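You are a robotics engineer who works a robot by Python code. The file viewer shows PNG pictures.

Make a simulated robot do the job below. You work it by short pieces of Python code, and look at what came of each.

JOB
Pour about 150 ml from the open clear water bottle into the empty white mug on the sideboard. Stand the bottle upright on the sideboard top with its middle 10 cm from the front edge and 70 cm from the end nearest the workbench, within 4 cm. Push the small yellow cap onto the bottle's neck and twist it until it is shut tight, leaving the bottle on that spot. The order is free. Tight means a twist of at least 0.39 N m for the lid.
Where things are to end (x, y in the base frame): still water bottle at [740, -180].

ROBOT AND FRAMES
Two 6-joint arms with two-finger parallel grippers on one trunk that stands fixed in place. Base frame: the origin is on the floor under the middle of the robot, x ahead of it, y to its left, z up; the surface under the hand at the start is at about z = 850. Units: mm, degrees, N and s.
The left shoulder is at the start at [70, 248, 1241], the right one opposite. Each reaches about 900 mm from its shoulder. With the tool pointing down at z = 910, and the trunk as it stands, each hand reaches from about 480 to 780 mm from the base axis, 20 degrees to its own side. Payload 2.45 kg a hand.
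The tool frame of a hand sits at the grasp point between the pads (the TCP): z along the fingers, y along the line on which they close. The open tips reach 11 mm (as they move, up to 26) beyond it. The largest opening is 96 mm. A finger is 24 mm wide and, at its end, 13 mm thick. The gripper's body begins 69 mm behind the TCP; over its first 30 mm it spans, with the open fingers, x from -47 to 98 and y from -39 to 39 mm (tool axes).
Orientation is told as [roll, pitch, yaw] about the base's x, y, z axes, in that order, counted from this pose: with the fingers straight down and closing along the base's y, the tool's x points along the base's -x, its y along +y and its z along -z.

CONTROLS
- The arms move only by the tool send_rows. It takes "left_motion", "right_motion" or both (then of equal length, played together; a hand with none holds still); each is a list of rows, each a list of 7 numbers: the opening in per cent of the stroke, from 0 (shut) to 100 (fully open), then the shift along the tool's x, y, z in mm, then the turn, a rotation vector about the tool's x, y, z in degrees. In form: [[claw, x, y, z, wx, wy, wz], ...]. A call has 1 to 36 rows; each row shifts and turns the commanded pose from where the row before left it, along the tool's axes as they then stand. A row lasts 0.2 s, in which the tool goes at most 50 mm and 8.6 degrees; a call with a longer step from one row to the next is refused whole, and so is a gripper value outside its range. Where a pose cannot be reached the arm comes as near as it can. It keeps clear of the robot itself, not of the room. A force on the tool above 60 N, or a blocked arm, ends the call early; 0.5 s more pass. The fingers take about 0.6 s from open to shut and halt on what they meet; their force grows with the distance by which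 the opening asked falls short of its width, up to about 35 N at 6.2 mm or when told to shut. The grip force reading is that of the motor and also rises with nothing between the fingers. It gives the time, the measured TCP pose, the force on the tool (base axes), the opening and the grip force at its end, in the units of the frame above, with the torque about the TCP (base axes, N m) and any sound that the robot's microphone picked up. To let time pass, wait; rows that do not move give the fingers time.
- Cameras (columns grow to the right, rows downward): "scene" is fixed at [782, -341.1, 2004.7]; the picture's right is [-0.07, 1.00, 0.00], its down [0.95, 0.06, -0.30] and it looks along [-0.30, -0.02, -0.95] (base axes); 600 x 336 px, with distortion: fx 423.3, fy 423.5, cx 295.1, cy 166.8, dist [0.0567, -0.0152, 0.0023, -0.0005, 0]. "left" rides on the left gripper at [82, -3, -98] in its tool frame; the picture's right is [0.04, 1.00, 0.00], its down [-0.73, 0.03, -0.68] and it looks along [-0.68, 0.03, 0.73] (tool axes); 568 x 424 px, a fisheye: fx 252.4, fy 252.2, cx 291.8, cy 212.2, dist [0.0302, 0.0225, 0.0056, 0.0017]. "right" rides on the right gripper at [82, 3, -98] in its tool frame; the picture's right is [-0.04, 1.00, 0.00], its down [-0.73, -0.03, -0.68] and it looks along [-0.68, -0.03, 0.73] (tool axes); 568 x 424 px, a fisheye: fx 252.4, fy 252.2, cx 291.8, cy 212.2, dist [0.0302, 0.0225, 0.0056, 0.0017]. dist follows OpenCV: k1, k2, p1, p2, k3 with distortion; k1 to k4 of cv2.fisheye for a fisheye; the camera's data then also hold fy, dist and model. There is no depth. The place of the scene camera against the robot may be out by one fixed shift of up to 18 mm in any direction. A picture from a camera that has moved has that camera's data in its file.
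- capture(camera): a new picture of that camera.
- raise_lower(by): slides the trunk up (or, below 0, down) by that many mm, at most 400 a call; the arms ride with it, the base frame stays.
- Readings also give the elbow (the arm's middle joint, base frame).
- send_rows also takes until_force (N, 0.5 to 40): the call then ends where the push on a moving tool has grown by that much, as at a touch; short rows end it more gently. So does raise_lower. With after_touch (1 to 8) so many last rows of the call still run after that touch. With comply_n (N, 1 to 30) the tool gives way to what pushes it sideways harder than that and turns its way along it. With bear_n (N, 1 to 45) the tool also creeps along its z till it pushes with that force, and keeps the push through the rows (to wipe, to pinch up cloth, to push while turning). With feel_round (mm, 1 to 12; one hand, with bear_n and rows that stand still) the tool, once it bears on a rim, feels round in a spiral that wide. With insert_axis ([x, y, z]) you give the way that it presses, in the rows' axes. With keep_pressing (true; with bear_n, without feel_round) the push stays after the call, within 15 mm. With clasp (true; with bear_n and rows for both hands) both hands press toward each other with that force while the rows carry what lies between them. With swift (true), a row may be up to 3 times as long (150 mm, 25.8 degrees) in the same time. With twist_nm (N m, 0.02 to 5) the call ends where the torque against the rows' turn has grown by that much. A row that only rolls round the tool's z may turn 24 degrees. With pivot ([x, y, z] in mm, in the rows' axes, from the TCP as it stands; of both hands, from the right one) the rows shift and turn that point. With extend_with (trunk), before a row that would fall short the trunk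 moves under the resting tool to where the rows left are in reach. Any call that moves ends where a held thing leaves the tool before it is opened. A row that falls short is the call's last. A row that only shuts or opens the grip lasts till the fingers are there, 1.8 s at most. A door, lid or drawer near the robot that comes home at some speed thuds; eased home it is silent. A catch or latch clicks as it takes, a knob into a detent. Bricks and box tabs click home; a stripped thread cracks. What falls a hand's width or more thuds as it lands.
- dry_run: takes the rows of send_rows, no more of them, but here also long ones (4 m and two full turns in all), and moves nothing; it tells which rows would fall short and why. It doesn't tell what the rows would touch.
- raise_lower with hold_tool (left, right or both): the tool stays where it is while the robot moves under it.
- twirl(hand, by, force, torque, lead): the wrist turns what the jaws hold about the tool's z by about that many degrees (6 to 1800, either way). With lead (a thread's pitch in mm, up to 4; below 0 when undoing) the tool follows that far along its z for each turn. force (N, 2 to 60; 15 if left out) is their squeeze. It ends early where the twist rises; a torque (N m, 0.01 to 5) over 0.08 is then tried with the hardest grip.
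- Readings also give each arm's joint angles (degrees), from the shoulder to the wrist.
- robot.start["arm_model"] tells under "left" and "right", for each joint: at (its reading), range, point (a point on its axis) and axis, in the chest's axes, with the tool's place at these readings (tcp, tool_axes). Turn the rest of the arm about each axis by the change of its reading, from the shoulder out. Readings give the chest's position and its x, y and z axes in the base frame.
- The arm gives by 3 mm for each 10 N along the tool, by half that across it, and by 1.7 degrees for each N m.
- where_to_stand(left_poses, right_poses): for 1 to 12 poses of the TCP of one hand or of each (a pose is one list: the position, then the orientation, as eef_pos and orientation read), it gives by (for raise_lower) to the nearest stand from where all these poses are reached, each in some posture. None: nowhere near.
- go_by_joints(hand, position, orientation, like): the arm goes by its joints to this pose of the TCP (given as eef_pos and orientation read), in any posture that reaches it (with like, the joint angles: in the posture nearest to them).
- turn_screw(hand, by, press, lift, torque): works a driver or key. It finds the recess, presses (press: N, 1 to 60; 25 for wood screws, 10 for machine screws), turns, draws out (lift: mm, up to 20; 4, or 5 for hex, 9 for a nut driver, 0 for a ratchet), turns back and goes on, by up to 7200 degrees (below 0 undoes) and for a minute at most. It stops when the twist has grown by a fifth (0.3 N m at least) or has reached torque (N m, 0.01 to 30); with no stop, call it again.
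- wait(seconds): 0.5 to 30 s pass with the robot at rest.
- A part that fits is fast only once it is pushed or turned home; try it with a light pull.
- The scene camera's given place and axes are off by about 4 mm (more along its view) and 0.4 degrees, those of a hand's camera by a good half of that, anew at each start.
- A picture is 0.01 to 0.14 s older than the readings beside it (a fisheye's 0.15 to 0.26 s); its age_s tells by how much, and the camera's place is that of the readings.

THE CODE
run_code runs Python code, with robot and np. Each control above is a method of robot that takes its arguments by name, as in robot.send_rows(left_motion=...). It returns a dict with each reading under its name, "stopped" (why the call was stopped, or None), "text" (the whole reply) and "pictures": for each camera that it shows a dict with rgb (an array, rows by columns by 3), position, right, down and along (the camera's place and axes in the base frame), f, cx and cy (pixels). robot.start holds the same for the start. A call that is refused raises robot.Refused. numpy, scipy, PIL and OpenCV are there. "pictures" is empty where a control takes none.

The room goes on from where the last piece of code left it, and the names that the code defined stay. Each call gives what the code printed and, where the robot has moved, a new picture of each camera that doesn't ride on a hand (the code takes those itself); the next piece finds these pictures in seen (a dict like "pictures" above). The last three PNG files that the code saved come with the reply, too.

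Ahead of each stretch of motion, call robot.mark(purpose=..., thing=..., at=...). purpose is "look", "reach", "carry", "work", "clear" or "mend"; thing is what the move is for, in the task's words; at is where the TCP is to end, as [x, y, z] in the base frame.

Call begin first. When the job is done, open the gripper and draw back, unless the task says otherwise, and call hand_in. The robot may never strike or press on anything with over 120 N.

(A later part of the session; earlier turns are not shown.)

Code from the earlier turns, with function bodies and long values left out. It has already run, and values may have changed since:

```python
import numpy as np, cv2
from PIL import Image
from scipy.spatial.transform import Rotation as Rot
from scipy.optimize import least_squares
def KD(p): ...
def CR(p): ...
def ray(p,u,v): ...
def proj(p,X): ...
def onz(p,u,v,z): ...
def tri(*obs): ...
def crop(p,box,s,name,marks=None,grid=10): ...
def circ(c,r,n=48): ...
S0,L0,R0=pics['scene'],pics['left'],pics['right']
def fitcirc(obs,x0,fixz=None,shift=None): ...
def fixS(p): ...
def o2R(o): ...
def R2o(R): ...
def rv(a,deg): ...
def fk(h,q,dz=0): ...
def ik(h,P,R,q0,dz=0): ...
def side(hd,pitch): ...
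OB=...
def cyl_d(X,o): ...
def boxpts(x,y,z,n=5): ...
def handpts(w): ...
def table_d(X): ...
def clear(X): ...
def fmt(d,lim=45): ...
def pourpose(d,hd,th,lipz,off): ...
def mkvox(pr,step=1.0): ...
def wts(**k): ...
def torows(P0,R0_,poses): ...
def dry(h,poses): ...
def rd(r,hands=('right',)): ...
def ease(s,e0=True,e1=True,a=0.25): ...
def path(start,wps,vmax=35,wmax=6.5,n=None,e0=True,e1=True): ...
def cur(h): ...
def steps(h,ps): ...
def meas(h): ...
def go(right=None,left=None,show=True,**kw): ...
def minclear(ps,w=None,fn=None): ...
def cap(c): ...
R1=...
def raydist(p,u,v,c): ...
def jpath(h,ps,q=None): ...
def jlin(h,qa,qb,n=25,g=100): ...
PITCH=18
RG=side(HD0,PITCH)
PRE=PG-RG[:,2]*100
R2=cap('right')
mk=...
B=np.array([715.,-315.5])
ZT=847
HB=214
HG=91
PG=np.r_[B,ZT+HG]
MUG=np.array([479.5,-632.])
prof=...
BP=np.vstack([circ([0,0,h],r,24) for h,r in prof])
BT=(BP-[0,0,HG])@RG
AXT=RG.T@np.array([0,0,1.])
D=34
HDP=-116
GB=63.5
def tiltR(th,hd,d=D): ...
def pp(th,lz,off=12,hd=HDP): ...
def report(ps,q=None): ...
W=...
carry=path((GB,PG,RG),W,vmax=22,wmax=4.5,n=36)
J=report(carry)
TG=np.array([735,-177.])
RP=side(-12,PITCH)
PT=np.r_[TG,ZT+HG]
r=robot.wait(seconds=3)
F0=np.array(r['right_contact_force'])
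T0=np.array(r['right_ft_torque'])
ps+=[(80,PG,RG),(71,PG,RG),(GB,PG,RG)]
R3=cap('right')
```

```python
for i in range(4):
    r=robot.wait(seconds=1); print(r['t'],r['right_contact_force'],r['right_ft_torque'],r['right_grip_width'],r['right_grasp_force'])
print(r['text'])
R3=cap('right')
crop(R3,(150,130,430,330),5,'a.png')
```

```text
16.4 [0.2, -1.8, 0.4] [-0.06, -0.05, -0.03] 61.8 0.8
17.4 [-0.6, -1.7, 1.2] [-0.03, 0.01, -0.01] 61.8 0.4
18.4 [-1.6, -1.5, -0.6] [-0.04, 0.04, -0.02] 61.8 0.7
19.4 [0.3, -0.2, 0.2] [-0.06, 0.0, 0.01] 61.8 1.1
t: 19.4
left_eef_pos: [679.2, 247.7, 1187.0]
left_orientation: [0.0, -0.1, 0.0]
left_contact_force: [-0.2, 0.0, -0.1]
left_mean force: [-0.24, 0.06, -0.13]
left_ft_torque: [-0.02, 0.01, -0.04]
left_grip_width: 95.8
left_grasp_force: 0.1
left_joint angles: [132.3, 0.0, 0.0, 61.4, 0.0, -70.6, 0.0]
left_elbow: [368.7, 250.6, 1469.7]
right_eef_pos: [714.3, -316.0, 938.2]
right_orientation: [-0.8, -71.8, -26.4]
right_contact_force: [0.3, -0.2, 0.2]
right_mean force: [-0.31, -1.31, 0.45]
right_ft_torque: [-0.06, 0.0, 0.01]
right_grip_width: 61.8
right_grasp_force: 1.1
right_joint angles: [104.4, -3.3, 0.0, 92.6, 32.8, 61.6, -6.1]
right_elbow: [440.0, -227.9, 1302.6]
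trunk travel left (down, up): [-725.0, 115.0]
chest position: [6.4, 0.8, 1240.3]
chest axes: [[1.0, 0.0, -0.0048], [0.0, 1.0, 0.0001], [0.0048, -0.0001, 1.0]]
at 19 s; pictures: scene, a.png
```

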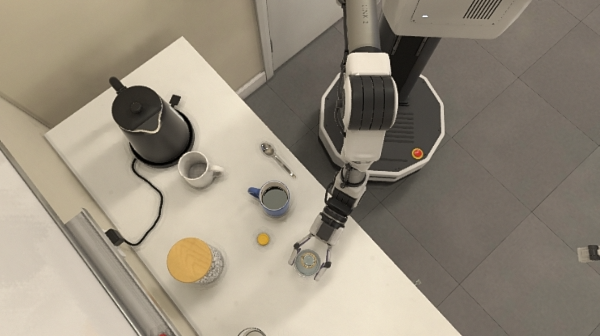

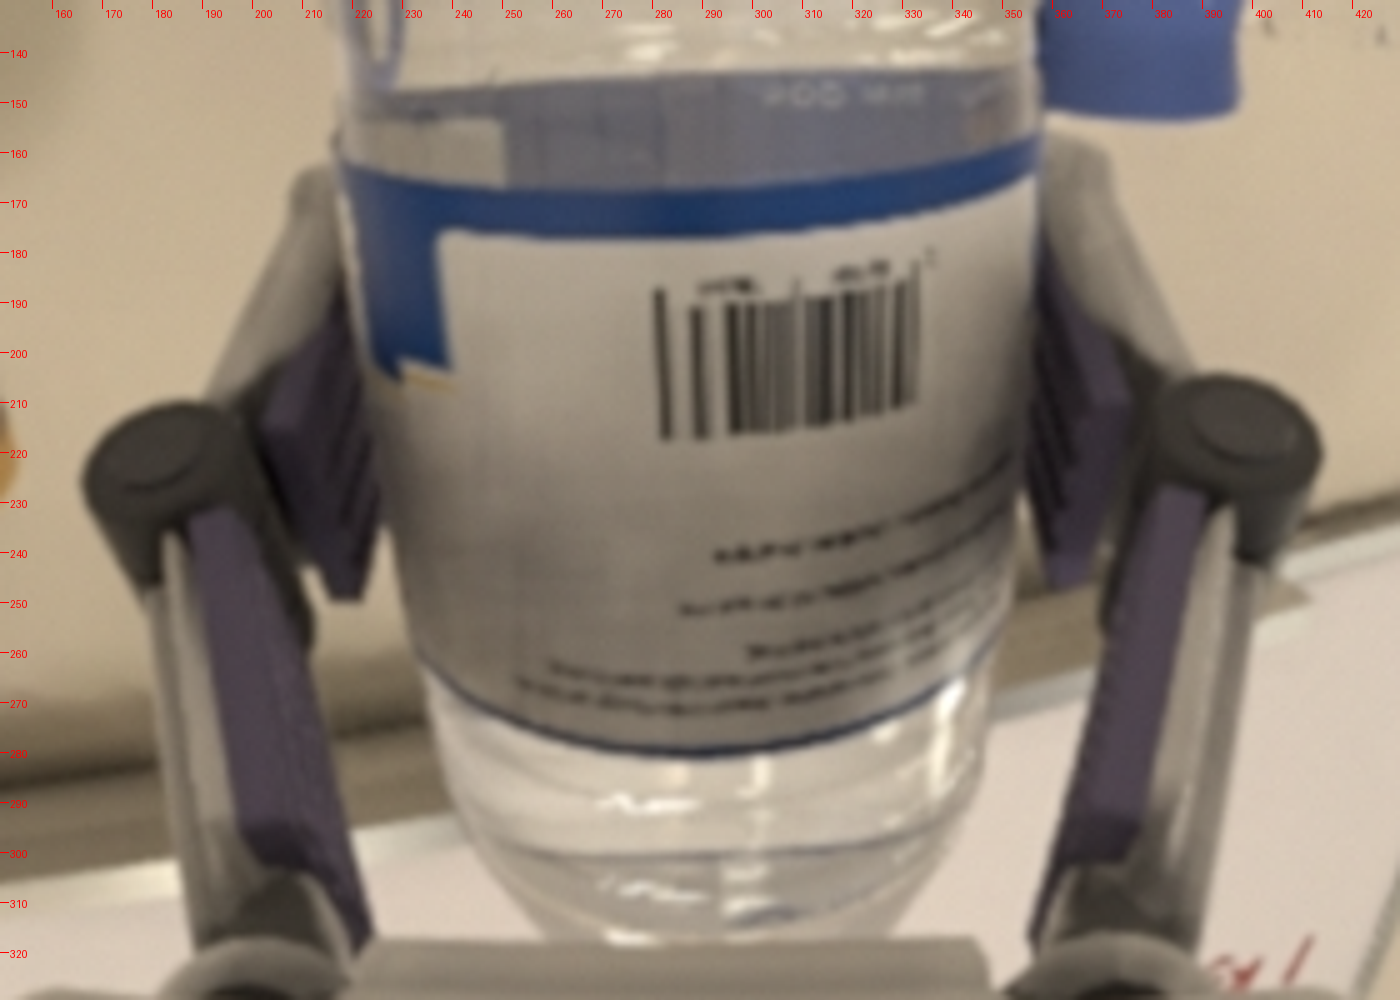

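```python
GB=59.0
r=go(right=[(GB,PG,RG)])
print(r.get('right_mean force'))
R3b=cap('right')
crop(R3b,(150,130,430,330),5,'a.png')
```

```text
t=20.7 stopped=None chest=[6.4, 1.0, 1240.3]
 right: P=[714.4, -315.9, 938.4] o=[-0.6, -72.0, -26.5] F=[-0.4, -0.3, 0.0] T=[0.01, -0.04, 0.0] w=59.7 gf=14.2 q=[104.3, -3.3, 0.0, 92.5, 32.7, 61.8, -6.0]
   cmd [ 715.  -315.5  938. ] [ -0. -72. -27.] ["right joints allow a turn about the tool's z of: [170.0, -160.0]"]
[-0.48, -0.33, 0.17]
at 21 s; pictures: scene, a.png
```

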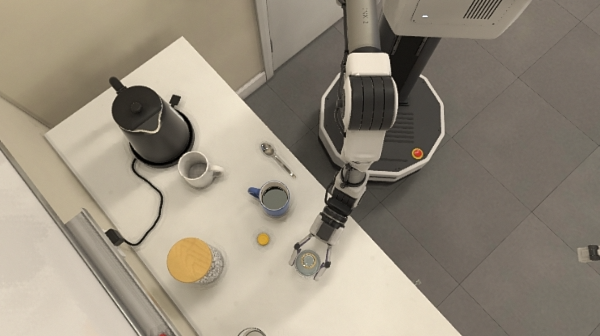

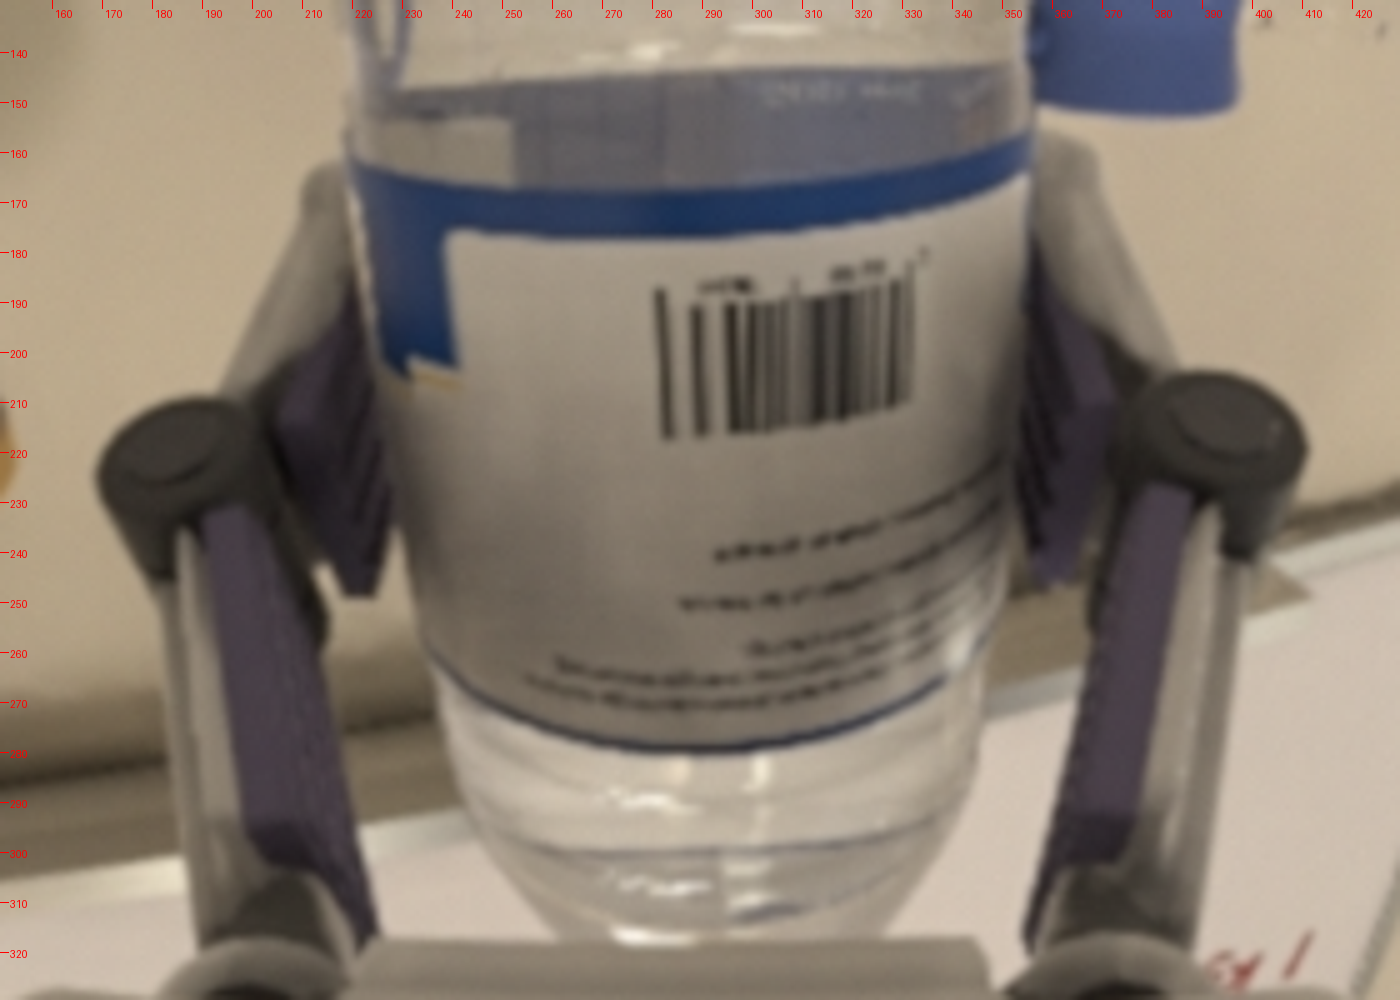

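```python
GB=55.7
r=go(right=[(GB,PG,RG)])
print(r.get('right_mean force'))
R3b=cap('right')
Image.fromarray(R3b['rgb']).resize((1420,1060),Image.LANCZOS).save('a.png')
```

```text
t=21.7 stopped=None chest=[6.5, 1.0, 1240.3]
 right: P=[714.5, -315.9, 938.4] o=[-0.6, -72.0, -26.5] F=[0.1, -0.7, -0.7] T=[-0.01, -0.04, 0.02] w=58.7 gf=22.3 q=[104.3, -3.3, 0.0, 92.6, 32.7, 61.8, -6.0]
   cmd [ 715.  -315.5  938. ] [ -0. -72. -27.] ["right joints allow a turn about the tool's z of: [170.0, -160.0]"]
[-0.59, 0.08, 0.35]
at 22 s; pictures: scene, a.png
```

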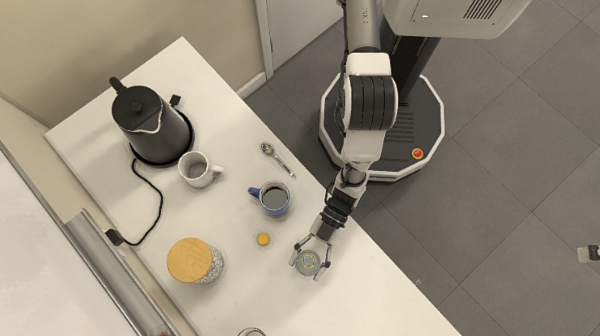

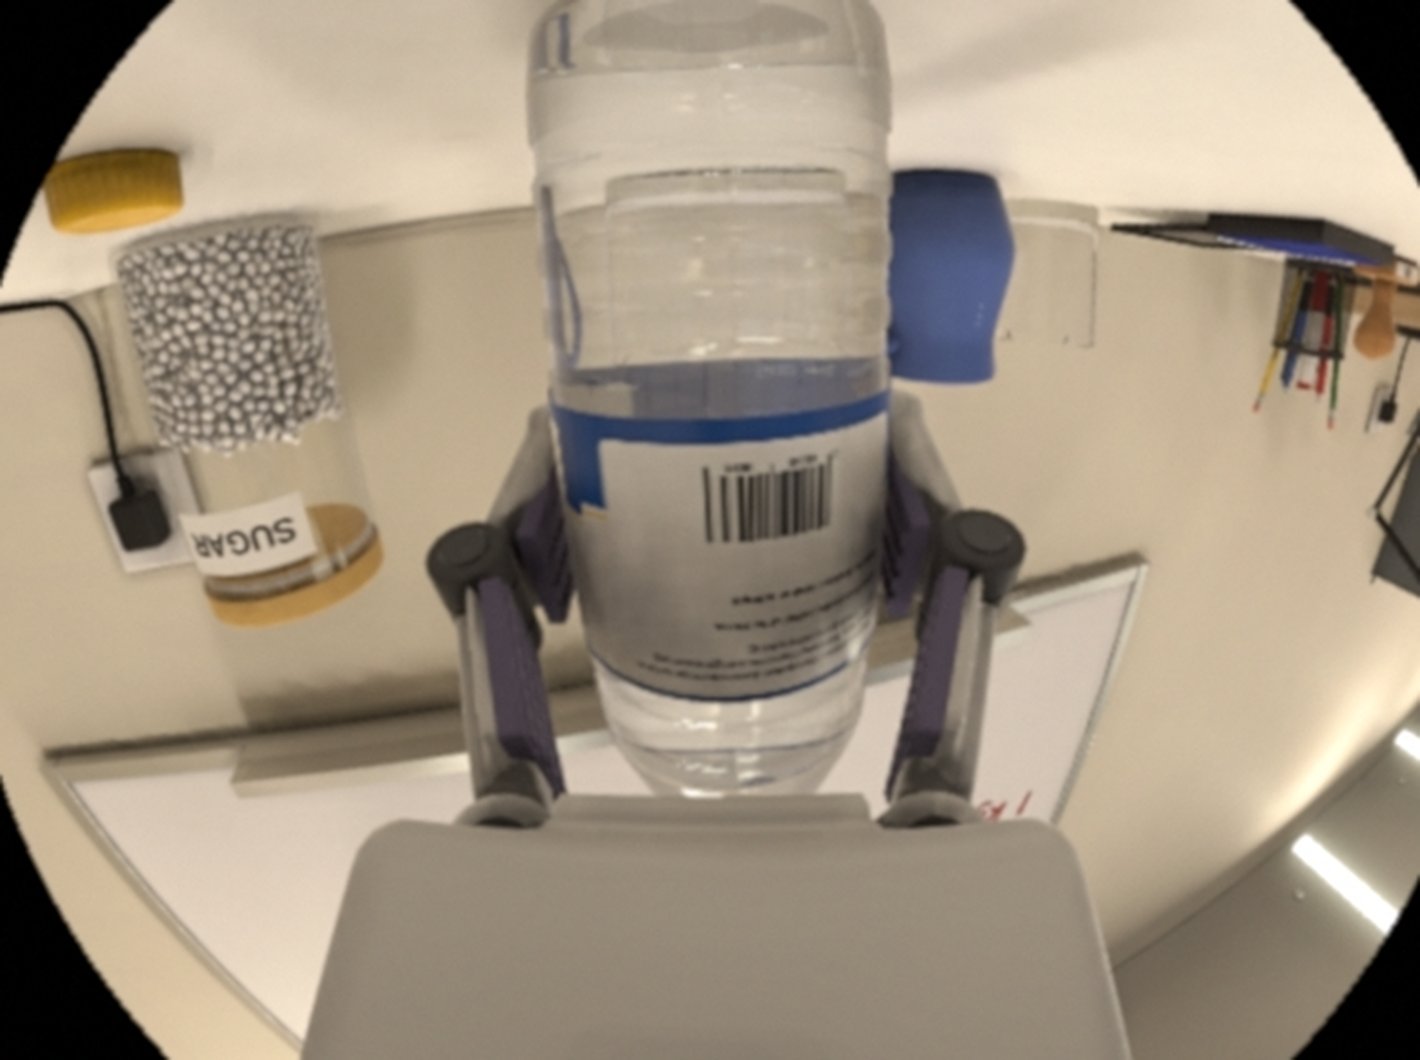

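```python
RGm=meas('right')[1]
W=[(GB,PG+[-2,-4,40],side(-29,PITCH)),(GB,np.array([675,-410,1025.]),tiltR(3,-62)),(GB,np.array([618,-505,1015.]),tiltR(26,-98)),pp(52,1028,16,-112),pp(66,986)]
carry=path(cur('right'),W,vmax=22,wmax=4.5,n=36)
t=dry('right',carry); print(steps('right',carry),t,fmt(minclear(carry,w=62)),'|',fmt(minclear(carry[3:],fn=BT)))
if t=='every row is in reach':
    robot.mark(purpose='carry',thing='open clear water bottle',at=[float(v) for v in W[-1][1]])
    go(right=carry)
    r=robot.wait(seconds=3); print(r['right_mean force'],r['right_ft_torque'],r['right_grip_width'],r['right_grasp_force'])
    R4=cap('right'); S4=cap('scene')
    Image.fromarray(R4['rgb']).resize((1420,1060),Image.LANCZOS).save('a.png')
    crop(S4,(140,110,320,270),7,'b.png')
```

```text
(36, np.float64(16.2), np.float64(5.1)) every row is in reach whandle:42 blue:28 bhandle:23 jar:36 table:20 | white:16 whandle:35 blue:44 jar:23 table:36
t=30.2 stopped=None chest=[4.4, -0.6, 1240.5]
 right: P=[586.7, -560.3, 947.7] o=[27.6, -8.2, -137.1] F=[0.6, -0.8, -2.0] T=[-0.1, -0.06, -0.08] w=58.7 gf=23.5 q=[122.6, 33.6, 0.0, 91.3, 87.5, 30.8, 7.0]
   cmd [ 586.7 -559.7  946.9] [  27.5   -8.2 -137. ] ["right joints allow a turn about the tool's z of: [160.0, -170.0]"]
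[0.28, -0.86, -2.13] [-0.08, 0.03, -0.09] 58.7 22.7
at 33 s; pictures: scene, a.png, b.png
```

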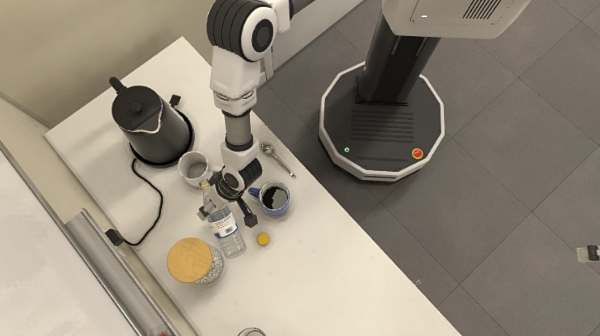

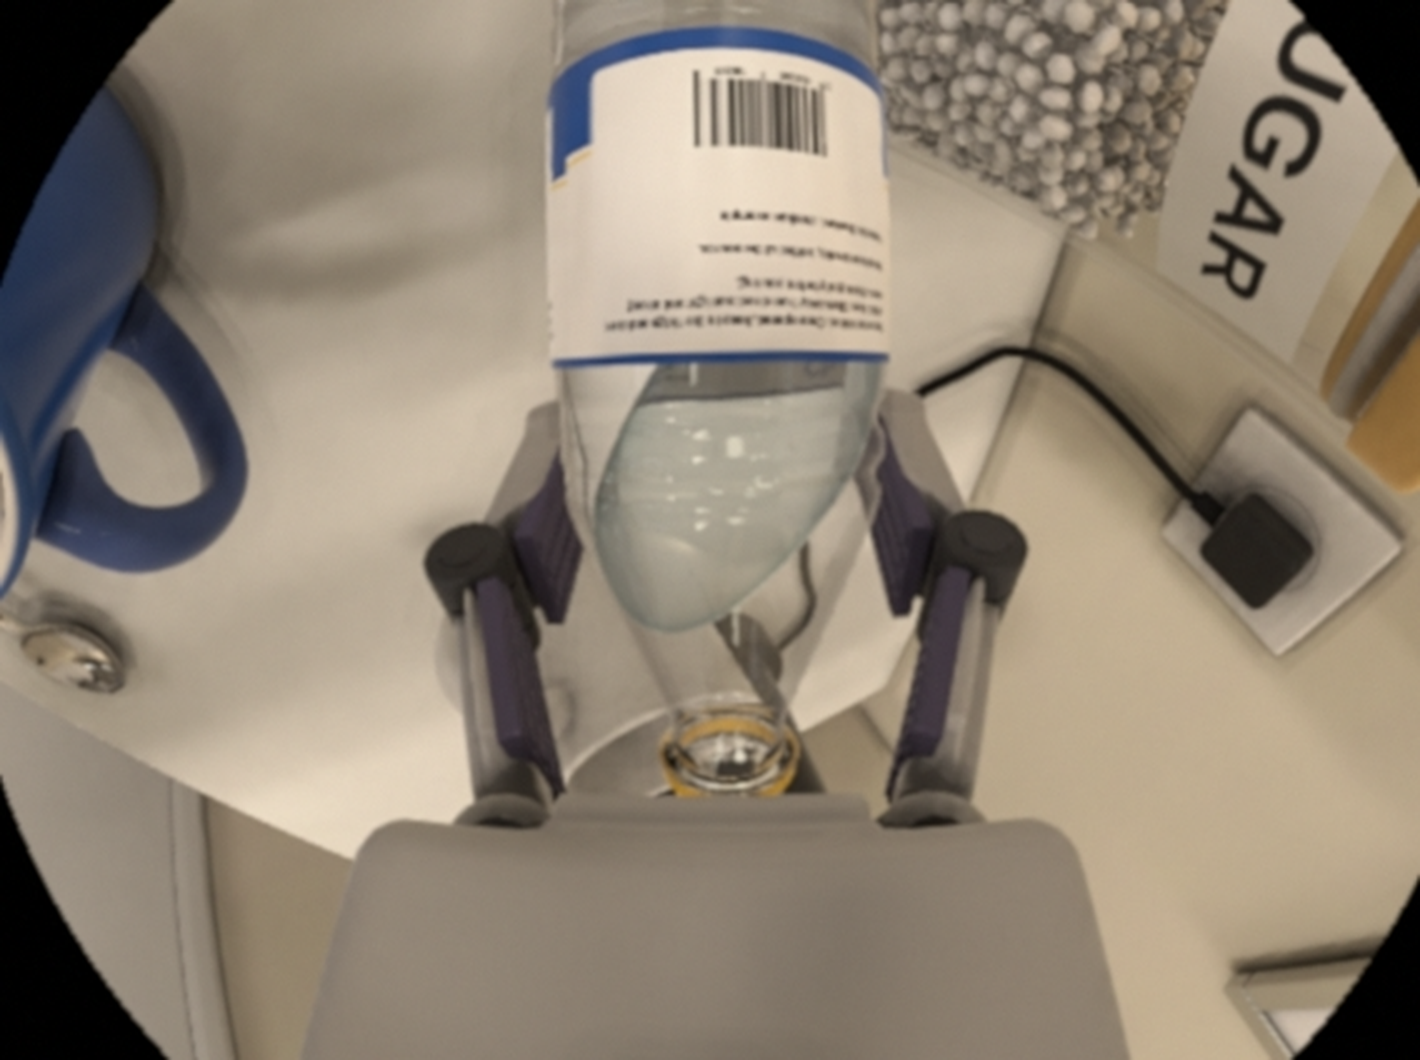

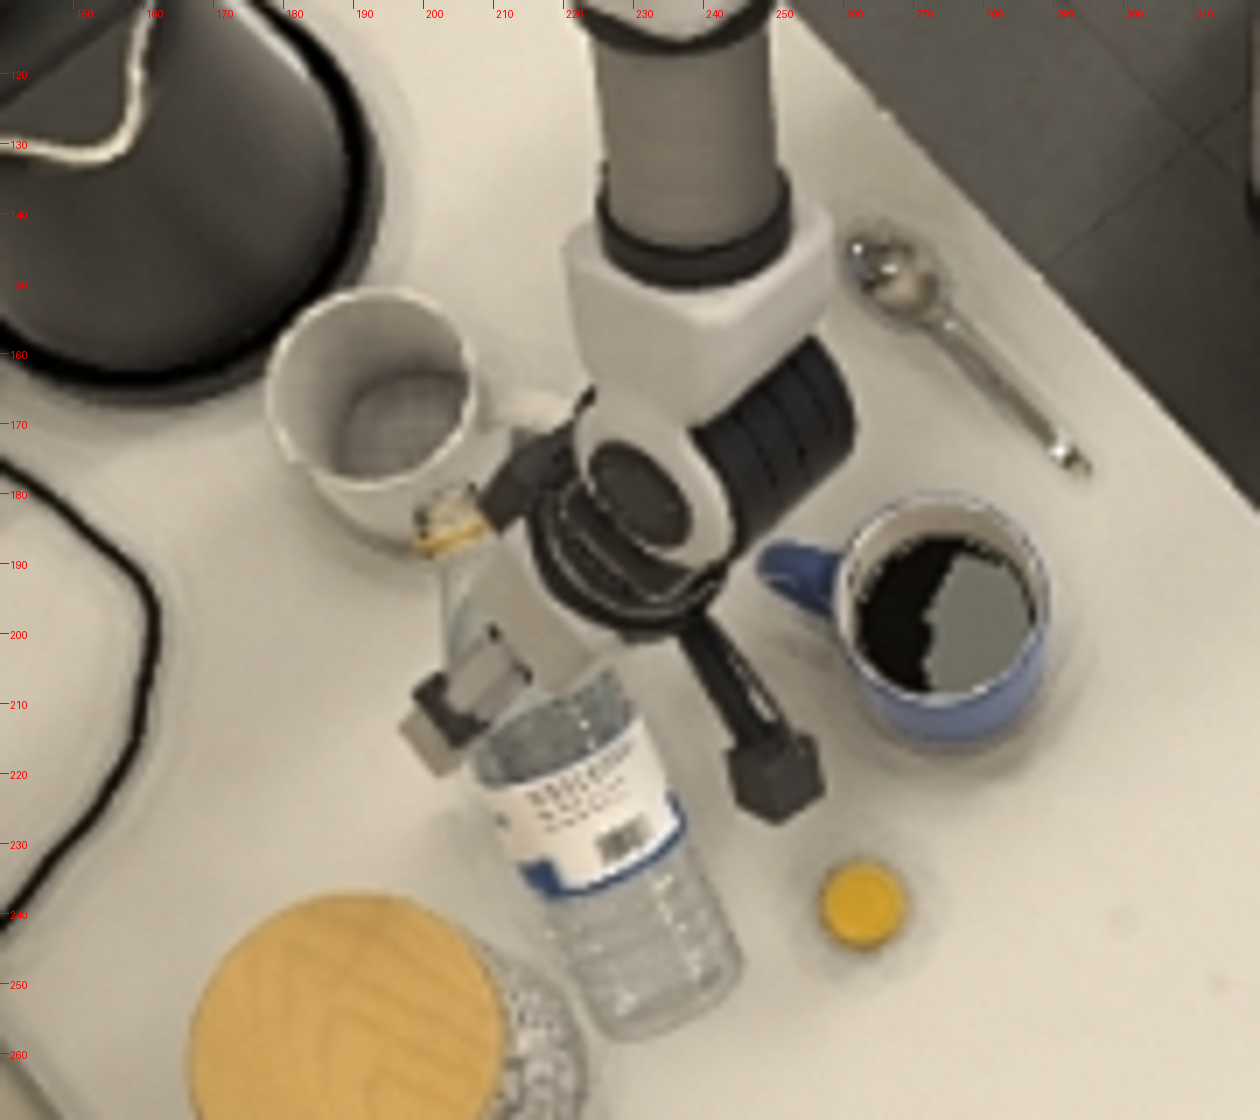

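```python
crop(R4,(200,0,380,170),7,'a.png')
crop(R4,(200,160,380,330),7,'b.png')
crop(R3b,(200,140,380,310),7,'c.png')
print(r['text'])
```

```text
t: 33.2
left_eef_pos: [681.0, 246.3, 1187.9]
left_orientation: [0.0, -0.1, 0.0]
left_contact_force: [0.5, 0.7, -0.8]
left_mean force: [-0.14, -0.13, 0.03]
left_ft_torque: [0.0, 0.0, 0.0]
left_grip_width: 95.8
left_grasp_force: 0.0
left_joint angles: [132.2, 0.0, 0.0, 61.3, 0.0, -70.6, -0.1]
left_elbow: [368.7, 250.6, 1469.7]
right_eef_pos: [586.7, -560.1, 947.7]
right_orientation: [27.6, -8.2, -137.1]
right_contact_force: [1.0, -0.4, -2.4]
right_mean force: [0.28, -0.86, -2.13]
right_ft_torque: [-0.08, 0.03, -0.09]
right_grip_width: 58.7
right_grasp_force: 22.7
right_joint angles: [122.6, 33.6, 0.0, 91.3, 87.4, 30.9, 7.1]
right_elbow: [350.9, -455.0, 1383.2]
trunk travel left (down, up): [-725.0, 115.0]
chest position: [4.3, -0.6, 1240.5]
chest axes: [[1.0, 0.0, -0.0048], [0.0, 1.0, 0.0015], [0.0048, -0.0015, 1.0]]
at 33 s; pictures: a.png, b.png, c.png
```

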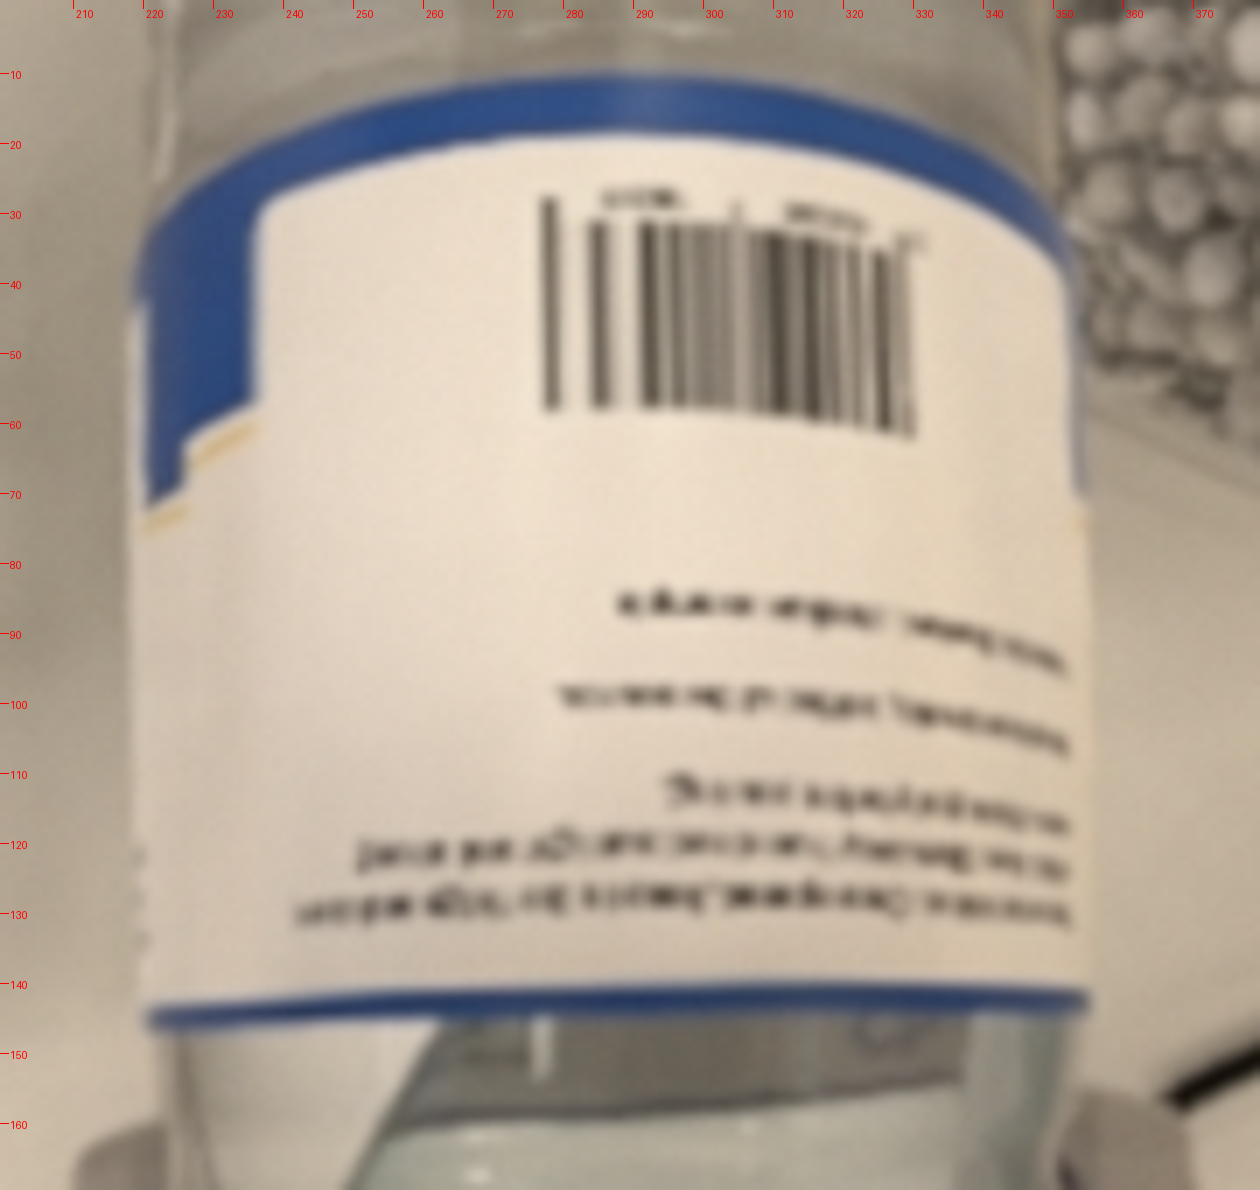

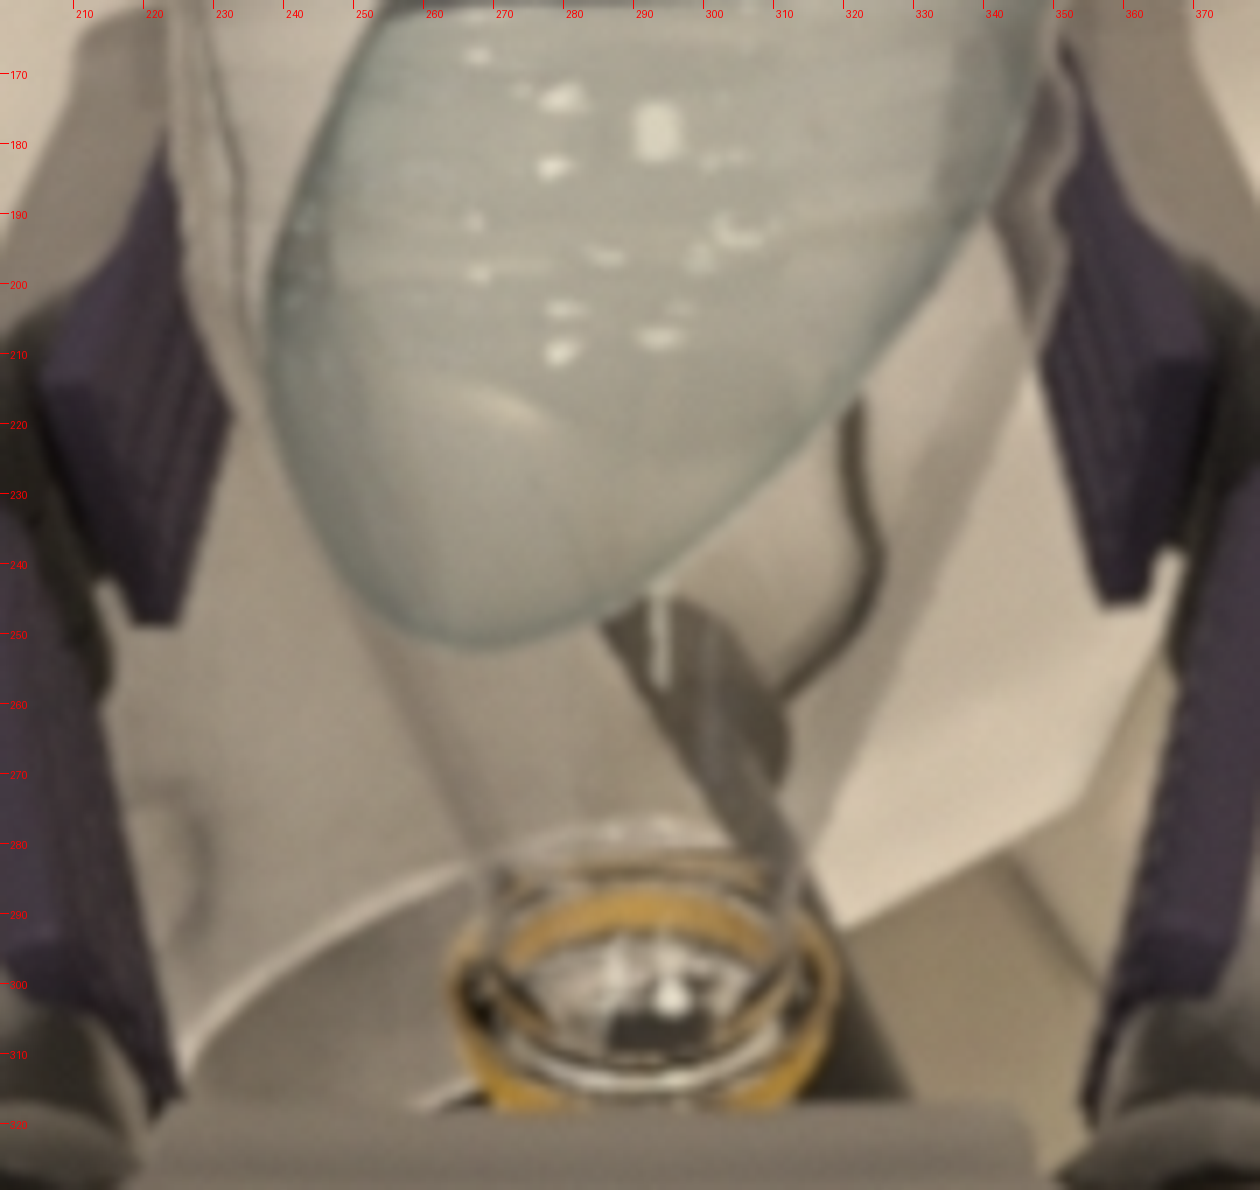

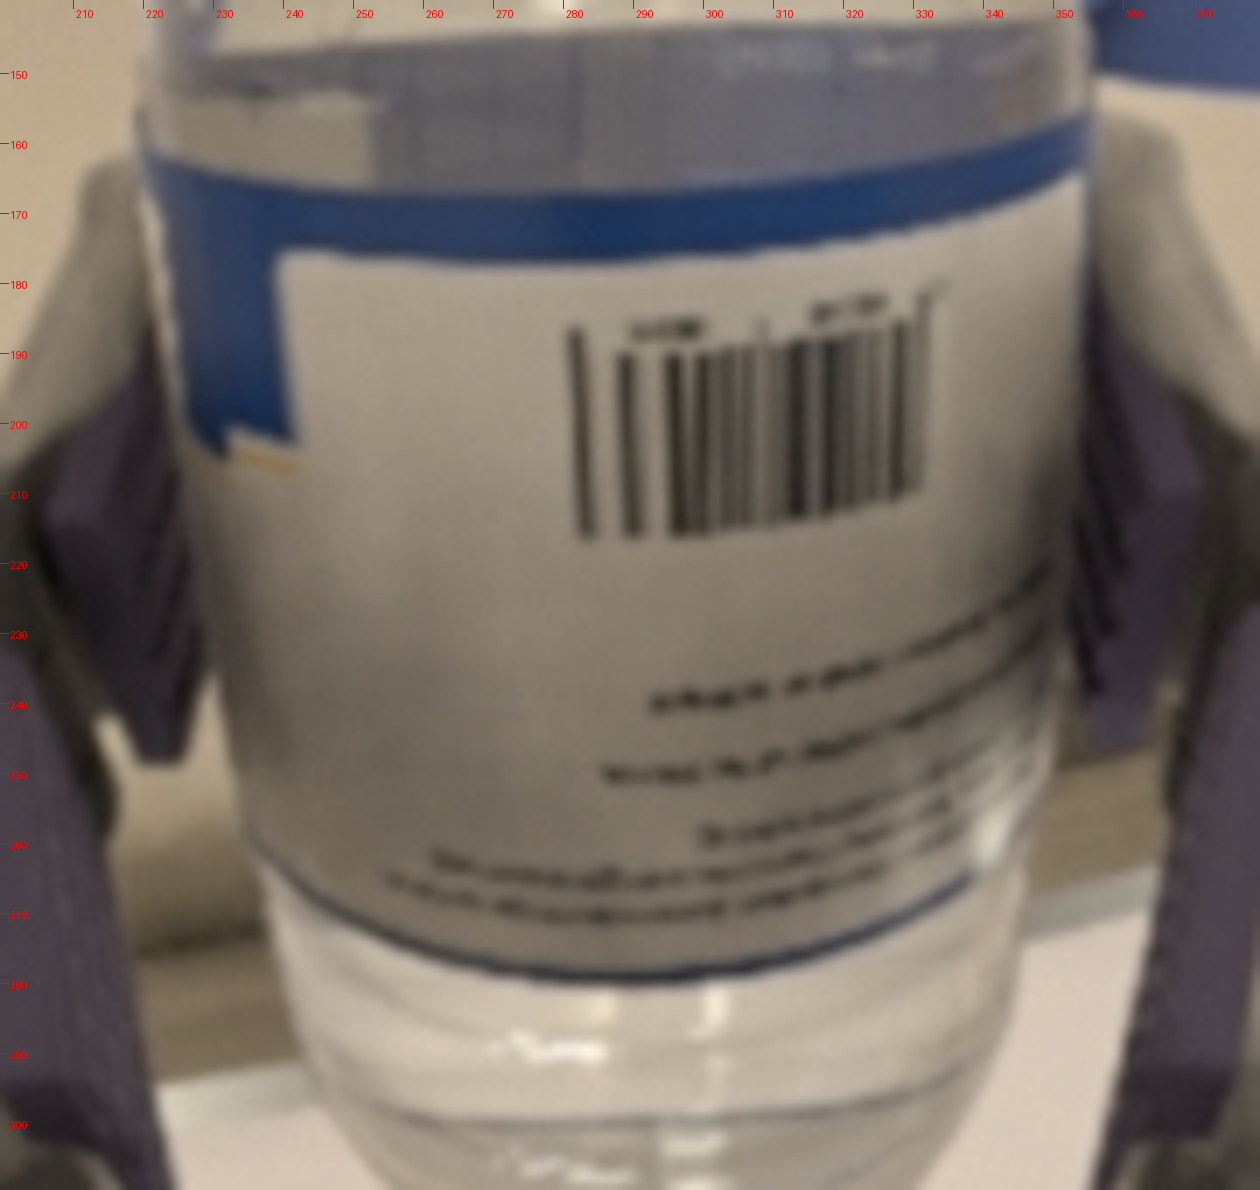

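```python
def circ3(c,ax,r,n=360):
    ax=ax/np.linalg.norm(ax); a=np.cross(ax,[0.3,0.5,0.81]); a/=np.linalg.norm(a); b=np.cross(ax,a); t=np.linspace(0,2*np.pi,n,endpoint=False)
    return c+r*(np.outer(np.cos(t),a)+np.outer(np.sin(t),b))
def curve_d(uv,pts):
    out=[]
    A=uv;Bv=np.roll(uv,-1,0)-uv
    for p in pts:
        t=np.clip(((p-A)*Bv).sum(1)/(Bv*Bv).sum(1),0,1); dd=A+t[:,None]*Bv-p; i=np.argmin((dd*dd).sum(1))
        out.append(np.linalg.norm(dd[i])*np.sign(Bv[i,0]*dd[i,1]-Bv[i,1]*dd[i,0]))
    return out
lo3=np.array([(222,162),(235,165),(255,167),(280,167.2),(305,166),(330,162.5),(345,159),(353,156.3)],float)
hi3=np.array([(237,262),(246,269.5),(260,275.8),(275,279.3),(290,280.2),(305,278.7),(320,274.8),(335,267.5)],float)
lo4=np.array([(220,35),(227,26),(240,19),(260,12.5),(288,9.8),(315,13),(335,20),(347,28),(351.5,36)],float)
hi4=np.array([(222,146.5),(240,146),(260,145),(290,144.3),(320,143.7),(340,143.8),(353,144)],float)
rg4=np.array([(263.2,301),(266,292),(265,310),(270,317),(319.3,299),(316,291),(317.5,308),(311,317)],float)
def res3(x):
    c=np.r_[x[:2],0]; up=np.array([0,0,1.])
    return curve_d(proj(R3b,circ3(c+up*x[2],up,x[4])),lo3)+curve_d(proj(R3b,circ3(c+up*x[3],up,x[4])),hi3)+[(x[4]-32)*2]
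s=least_squares(res3,[715,-316,909,960,32]); print(s.x,np.std(s.fun)); h1,h2,rl=s.x[2]-ZT,s.x[3]-ZT,s.x[4]
def axis_from(x): return Rot.from_rotvec([x[3],x[4],0]).apply([0,0,1.])
def res4(x,p=R4):
    ax=axis_from(x); b=x[:3]
    return curve_d(proj(p,circ3(b+ax*h1,ax,rl)),lo4)+curve_d(proj(p,circ3(b+ax*h2,ax,rl)),hi4)+curve_d(proj(p,circ3(b+ax*202,ax,16)),rg4)
P,R=meas('right'); ax0=R@AXT; r0=Rot.align_vectors([ax0],[[0,0,1]])[0].as_rotvec()
s=least_squares(res4,np.r_[P-ax0*135,r0[:2]]); b4=s.x[:3]; ax4=axis_from(s.x)
print('base',b4,'axis',ax4,'tilt',np.degrees(np.arccos(ax4[2])),np.std(s.fun))
print('axis in tool',R.T@ax4,'was',AXT,'TCP along',(P-b4)@ax4,'off',R.T@((P-b4)-ax4*((P-b4)@ax4)))
X=np.vstack([circ3(b4+ax4*h,ax4,r,48) for h,r in prof]); print(fmt(clear(X),60),X[:,2].min(),'mouth',b4+ax4*HB)
mk=[(X,'red'),(circ([*MUG,943],39),'blue')]
crop(R4,(120,0,460,330),4,'a.png',mk); crop(S4,(160,140,290,270),8,'b.png',mk)
```

```text
[ 713.76 -316.76  911.51  961.63   32.  ] 0.18836322462847124
base [ 693.11 -501.52  871.28] axis [-0.75 -0.38  0.54] tilt 57.61326083896652 1.1516947050193644
axis in tool [-0.88 -0.01 -0.47] was [-0.95  0.   -0.31] TCP along 143.53794334996314 off [-1.29  3.    2.31]
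white:37 whandle:48 bhandle:56 jar:11 cap:28 table:1 847.6691110546035 mouth [ 532.17 -583.69  985.91]
at 33 s; pictures: a.png, b.png
```

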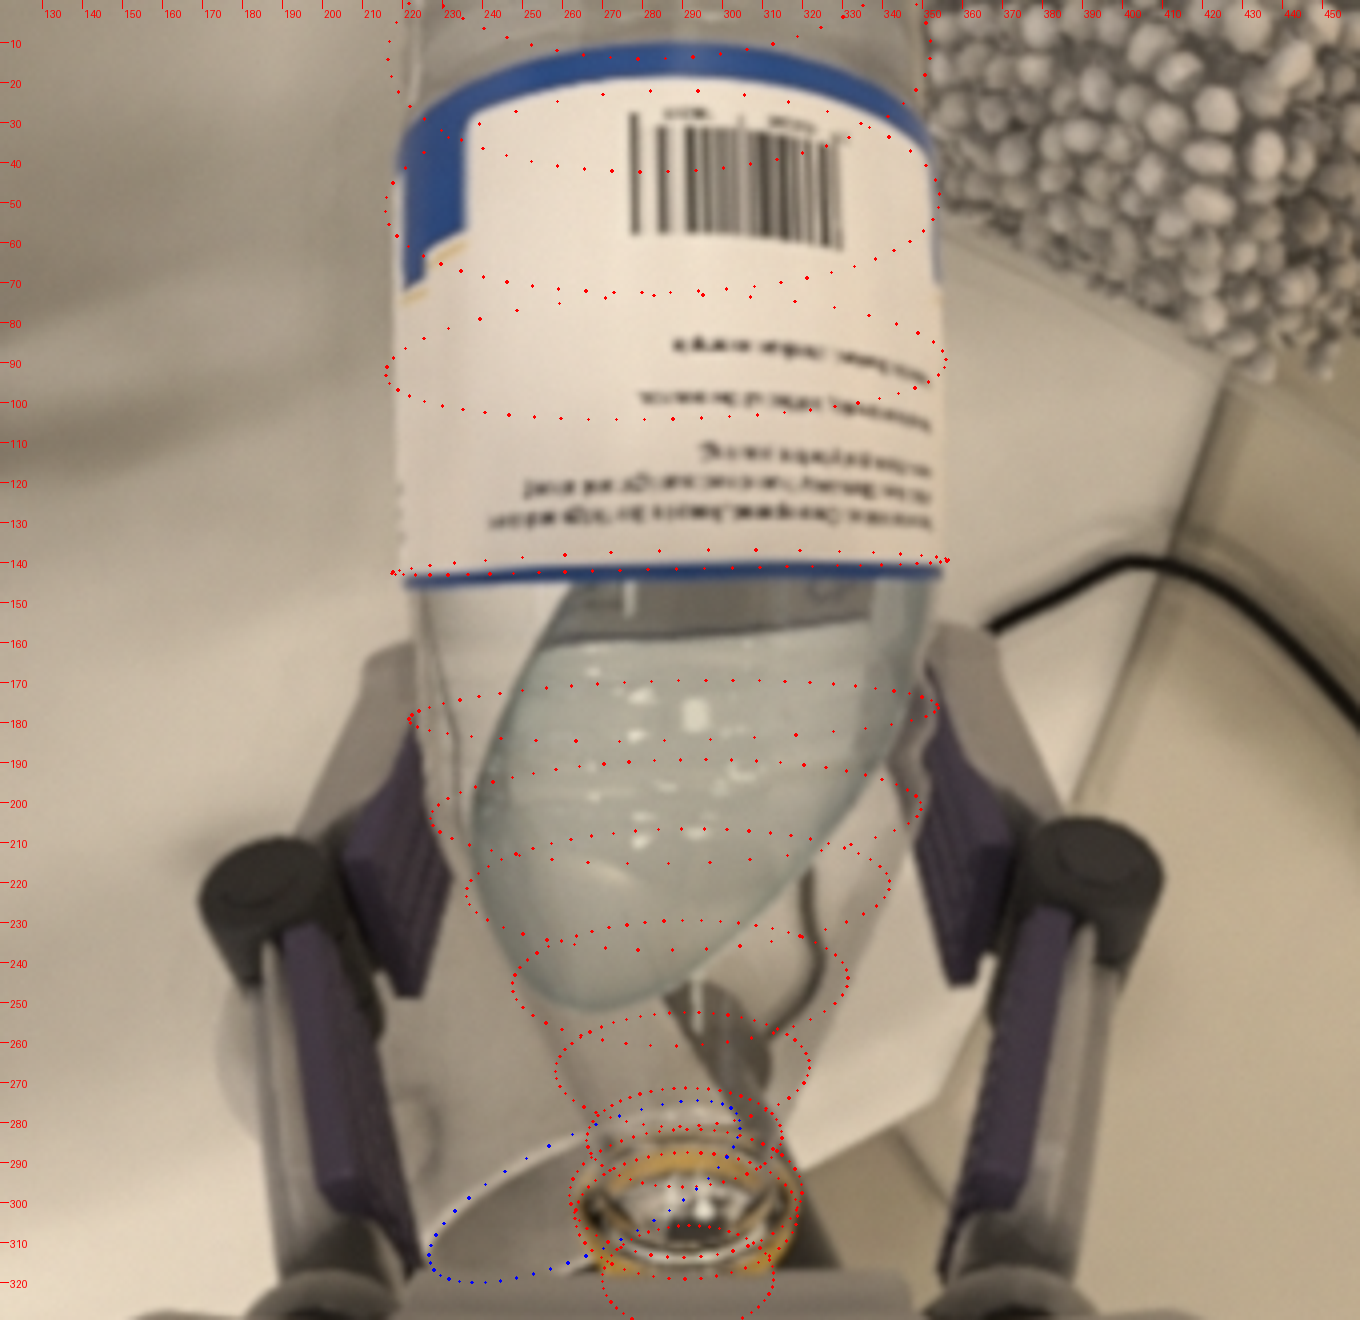

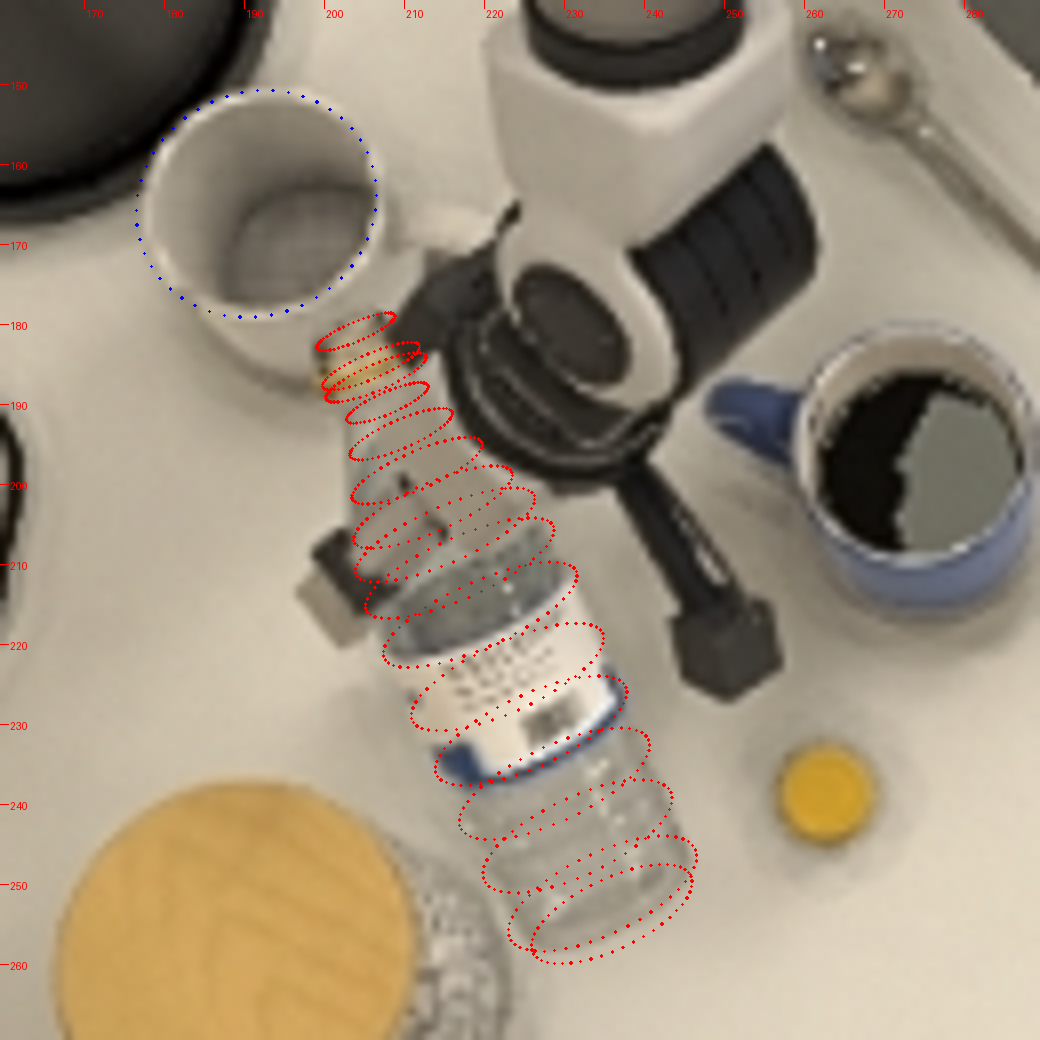

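```python
print(sorted(set(round(p[0],12) for p in carry)))
rr=robot.capture(camera='right'); R5=rr['pictures']['right']; print(rr.get('t'),rr['text'][:300])
def shift(a,b,box):
    x0,y0,x1,y1=box
    A=cv2.cvtColor(a['rgb'],cv2.COLOR_RGB2GRAY).astype(np.float32)[y0:y1,x0:x1];Bm=cv2.cvtColor(b['rgb'],cv2.COLOR_RGB2GRAY).astype(np.float32)[y0:y1,x0:x1]
    M=np.eye(2,3,dtype=np.float32); cc,M=cv2.findTransformECC(A,Bm,M,cv2.MOTION_TRANSLATION,(3,200,1e-6),None,3); return M[:,2],cc
print('label shift px',shift(R4,R5,(225,5,350,150)))
print('jar',shift(S0,S4,(160,235,205,290)),'cap',shift(S0,S4,(252,230,275,250)),'white',shift(S0,S4,(172,146,200,178)))
print([ (p[1].round(1),R2o(p[2]).round(1)) for p in carry[:8]])
```

```text
[np.float64(55.7)]
None taken
label shift px (array([-0., -0.], dtype=float32), 0.9999377206027833)
Traceback (most recent call last):
  File "code27", line 9, in <module>
    print('jar',shift(S0,S4,(160,235,205,290)),'cap',shift(S0,S4,(252,230,275,250)),'white',shift(S0,S4,(172,146,200,178)))
                                                     ~~~~~^^^^^^^^^^^^^^^^^^^^^^^^^
  File "code27", line 7, in shift
    M=np.eye(2,3,dtype=np.float32); cc,M=cv2.findTransformECC(A,Bm,M,cv2.MOTION_TRANSLATION,(3,200,1e-6),None,3); return M[:,2],cc
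                                         ~~~~~~~~~~~~~~~~~~~~^^^^^^^^^^^^^^^^^^^^^^^^^^^^^^^^^^^^^^^^^^^^^^^^^^^
cv2.error: OpenCV(4.12.0) /io/opencv/modules/video/src/ecc.cpp:589: error: (-7:Iterations do not converge) The algorithm stopped before its convergence. The correlation is going to be minimized. Images may be uncorrelated or non-overlapped in function 'findTransformECC'
at 33 s; pictures: none, as the robot has not moved
```

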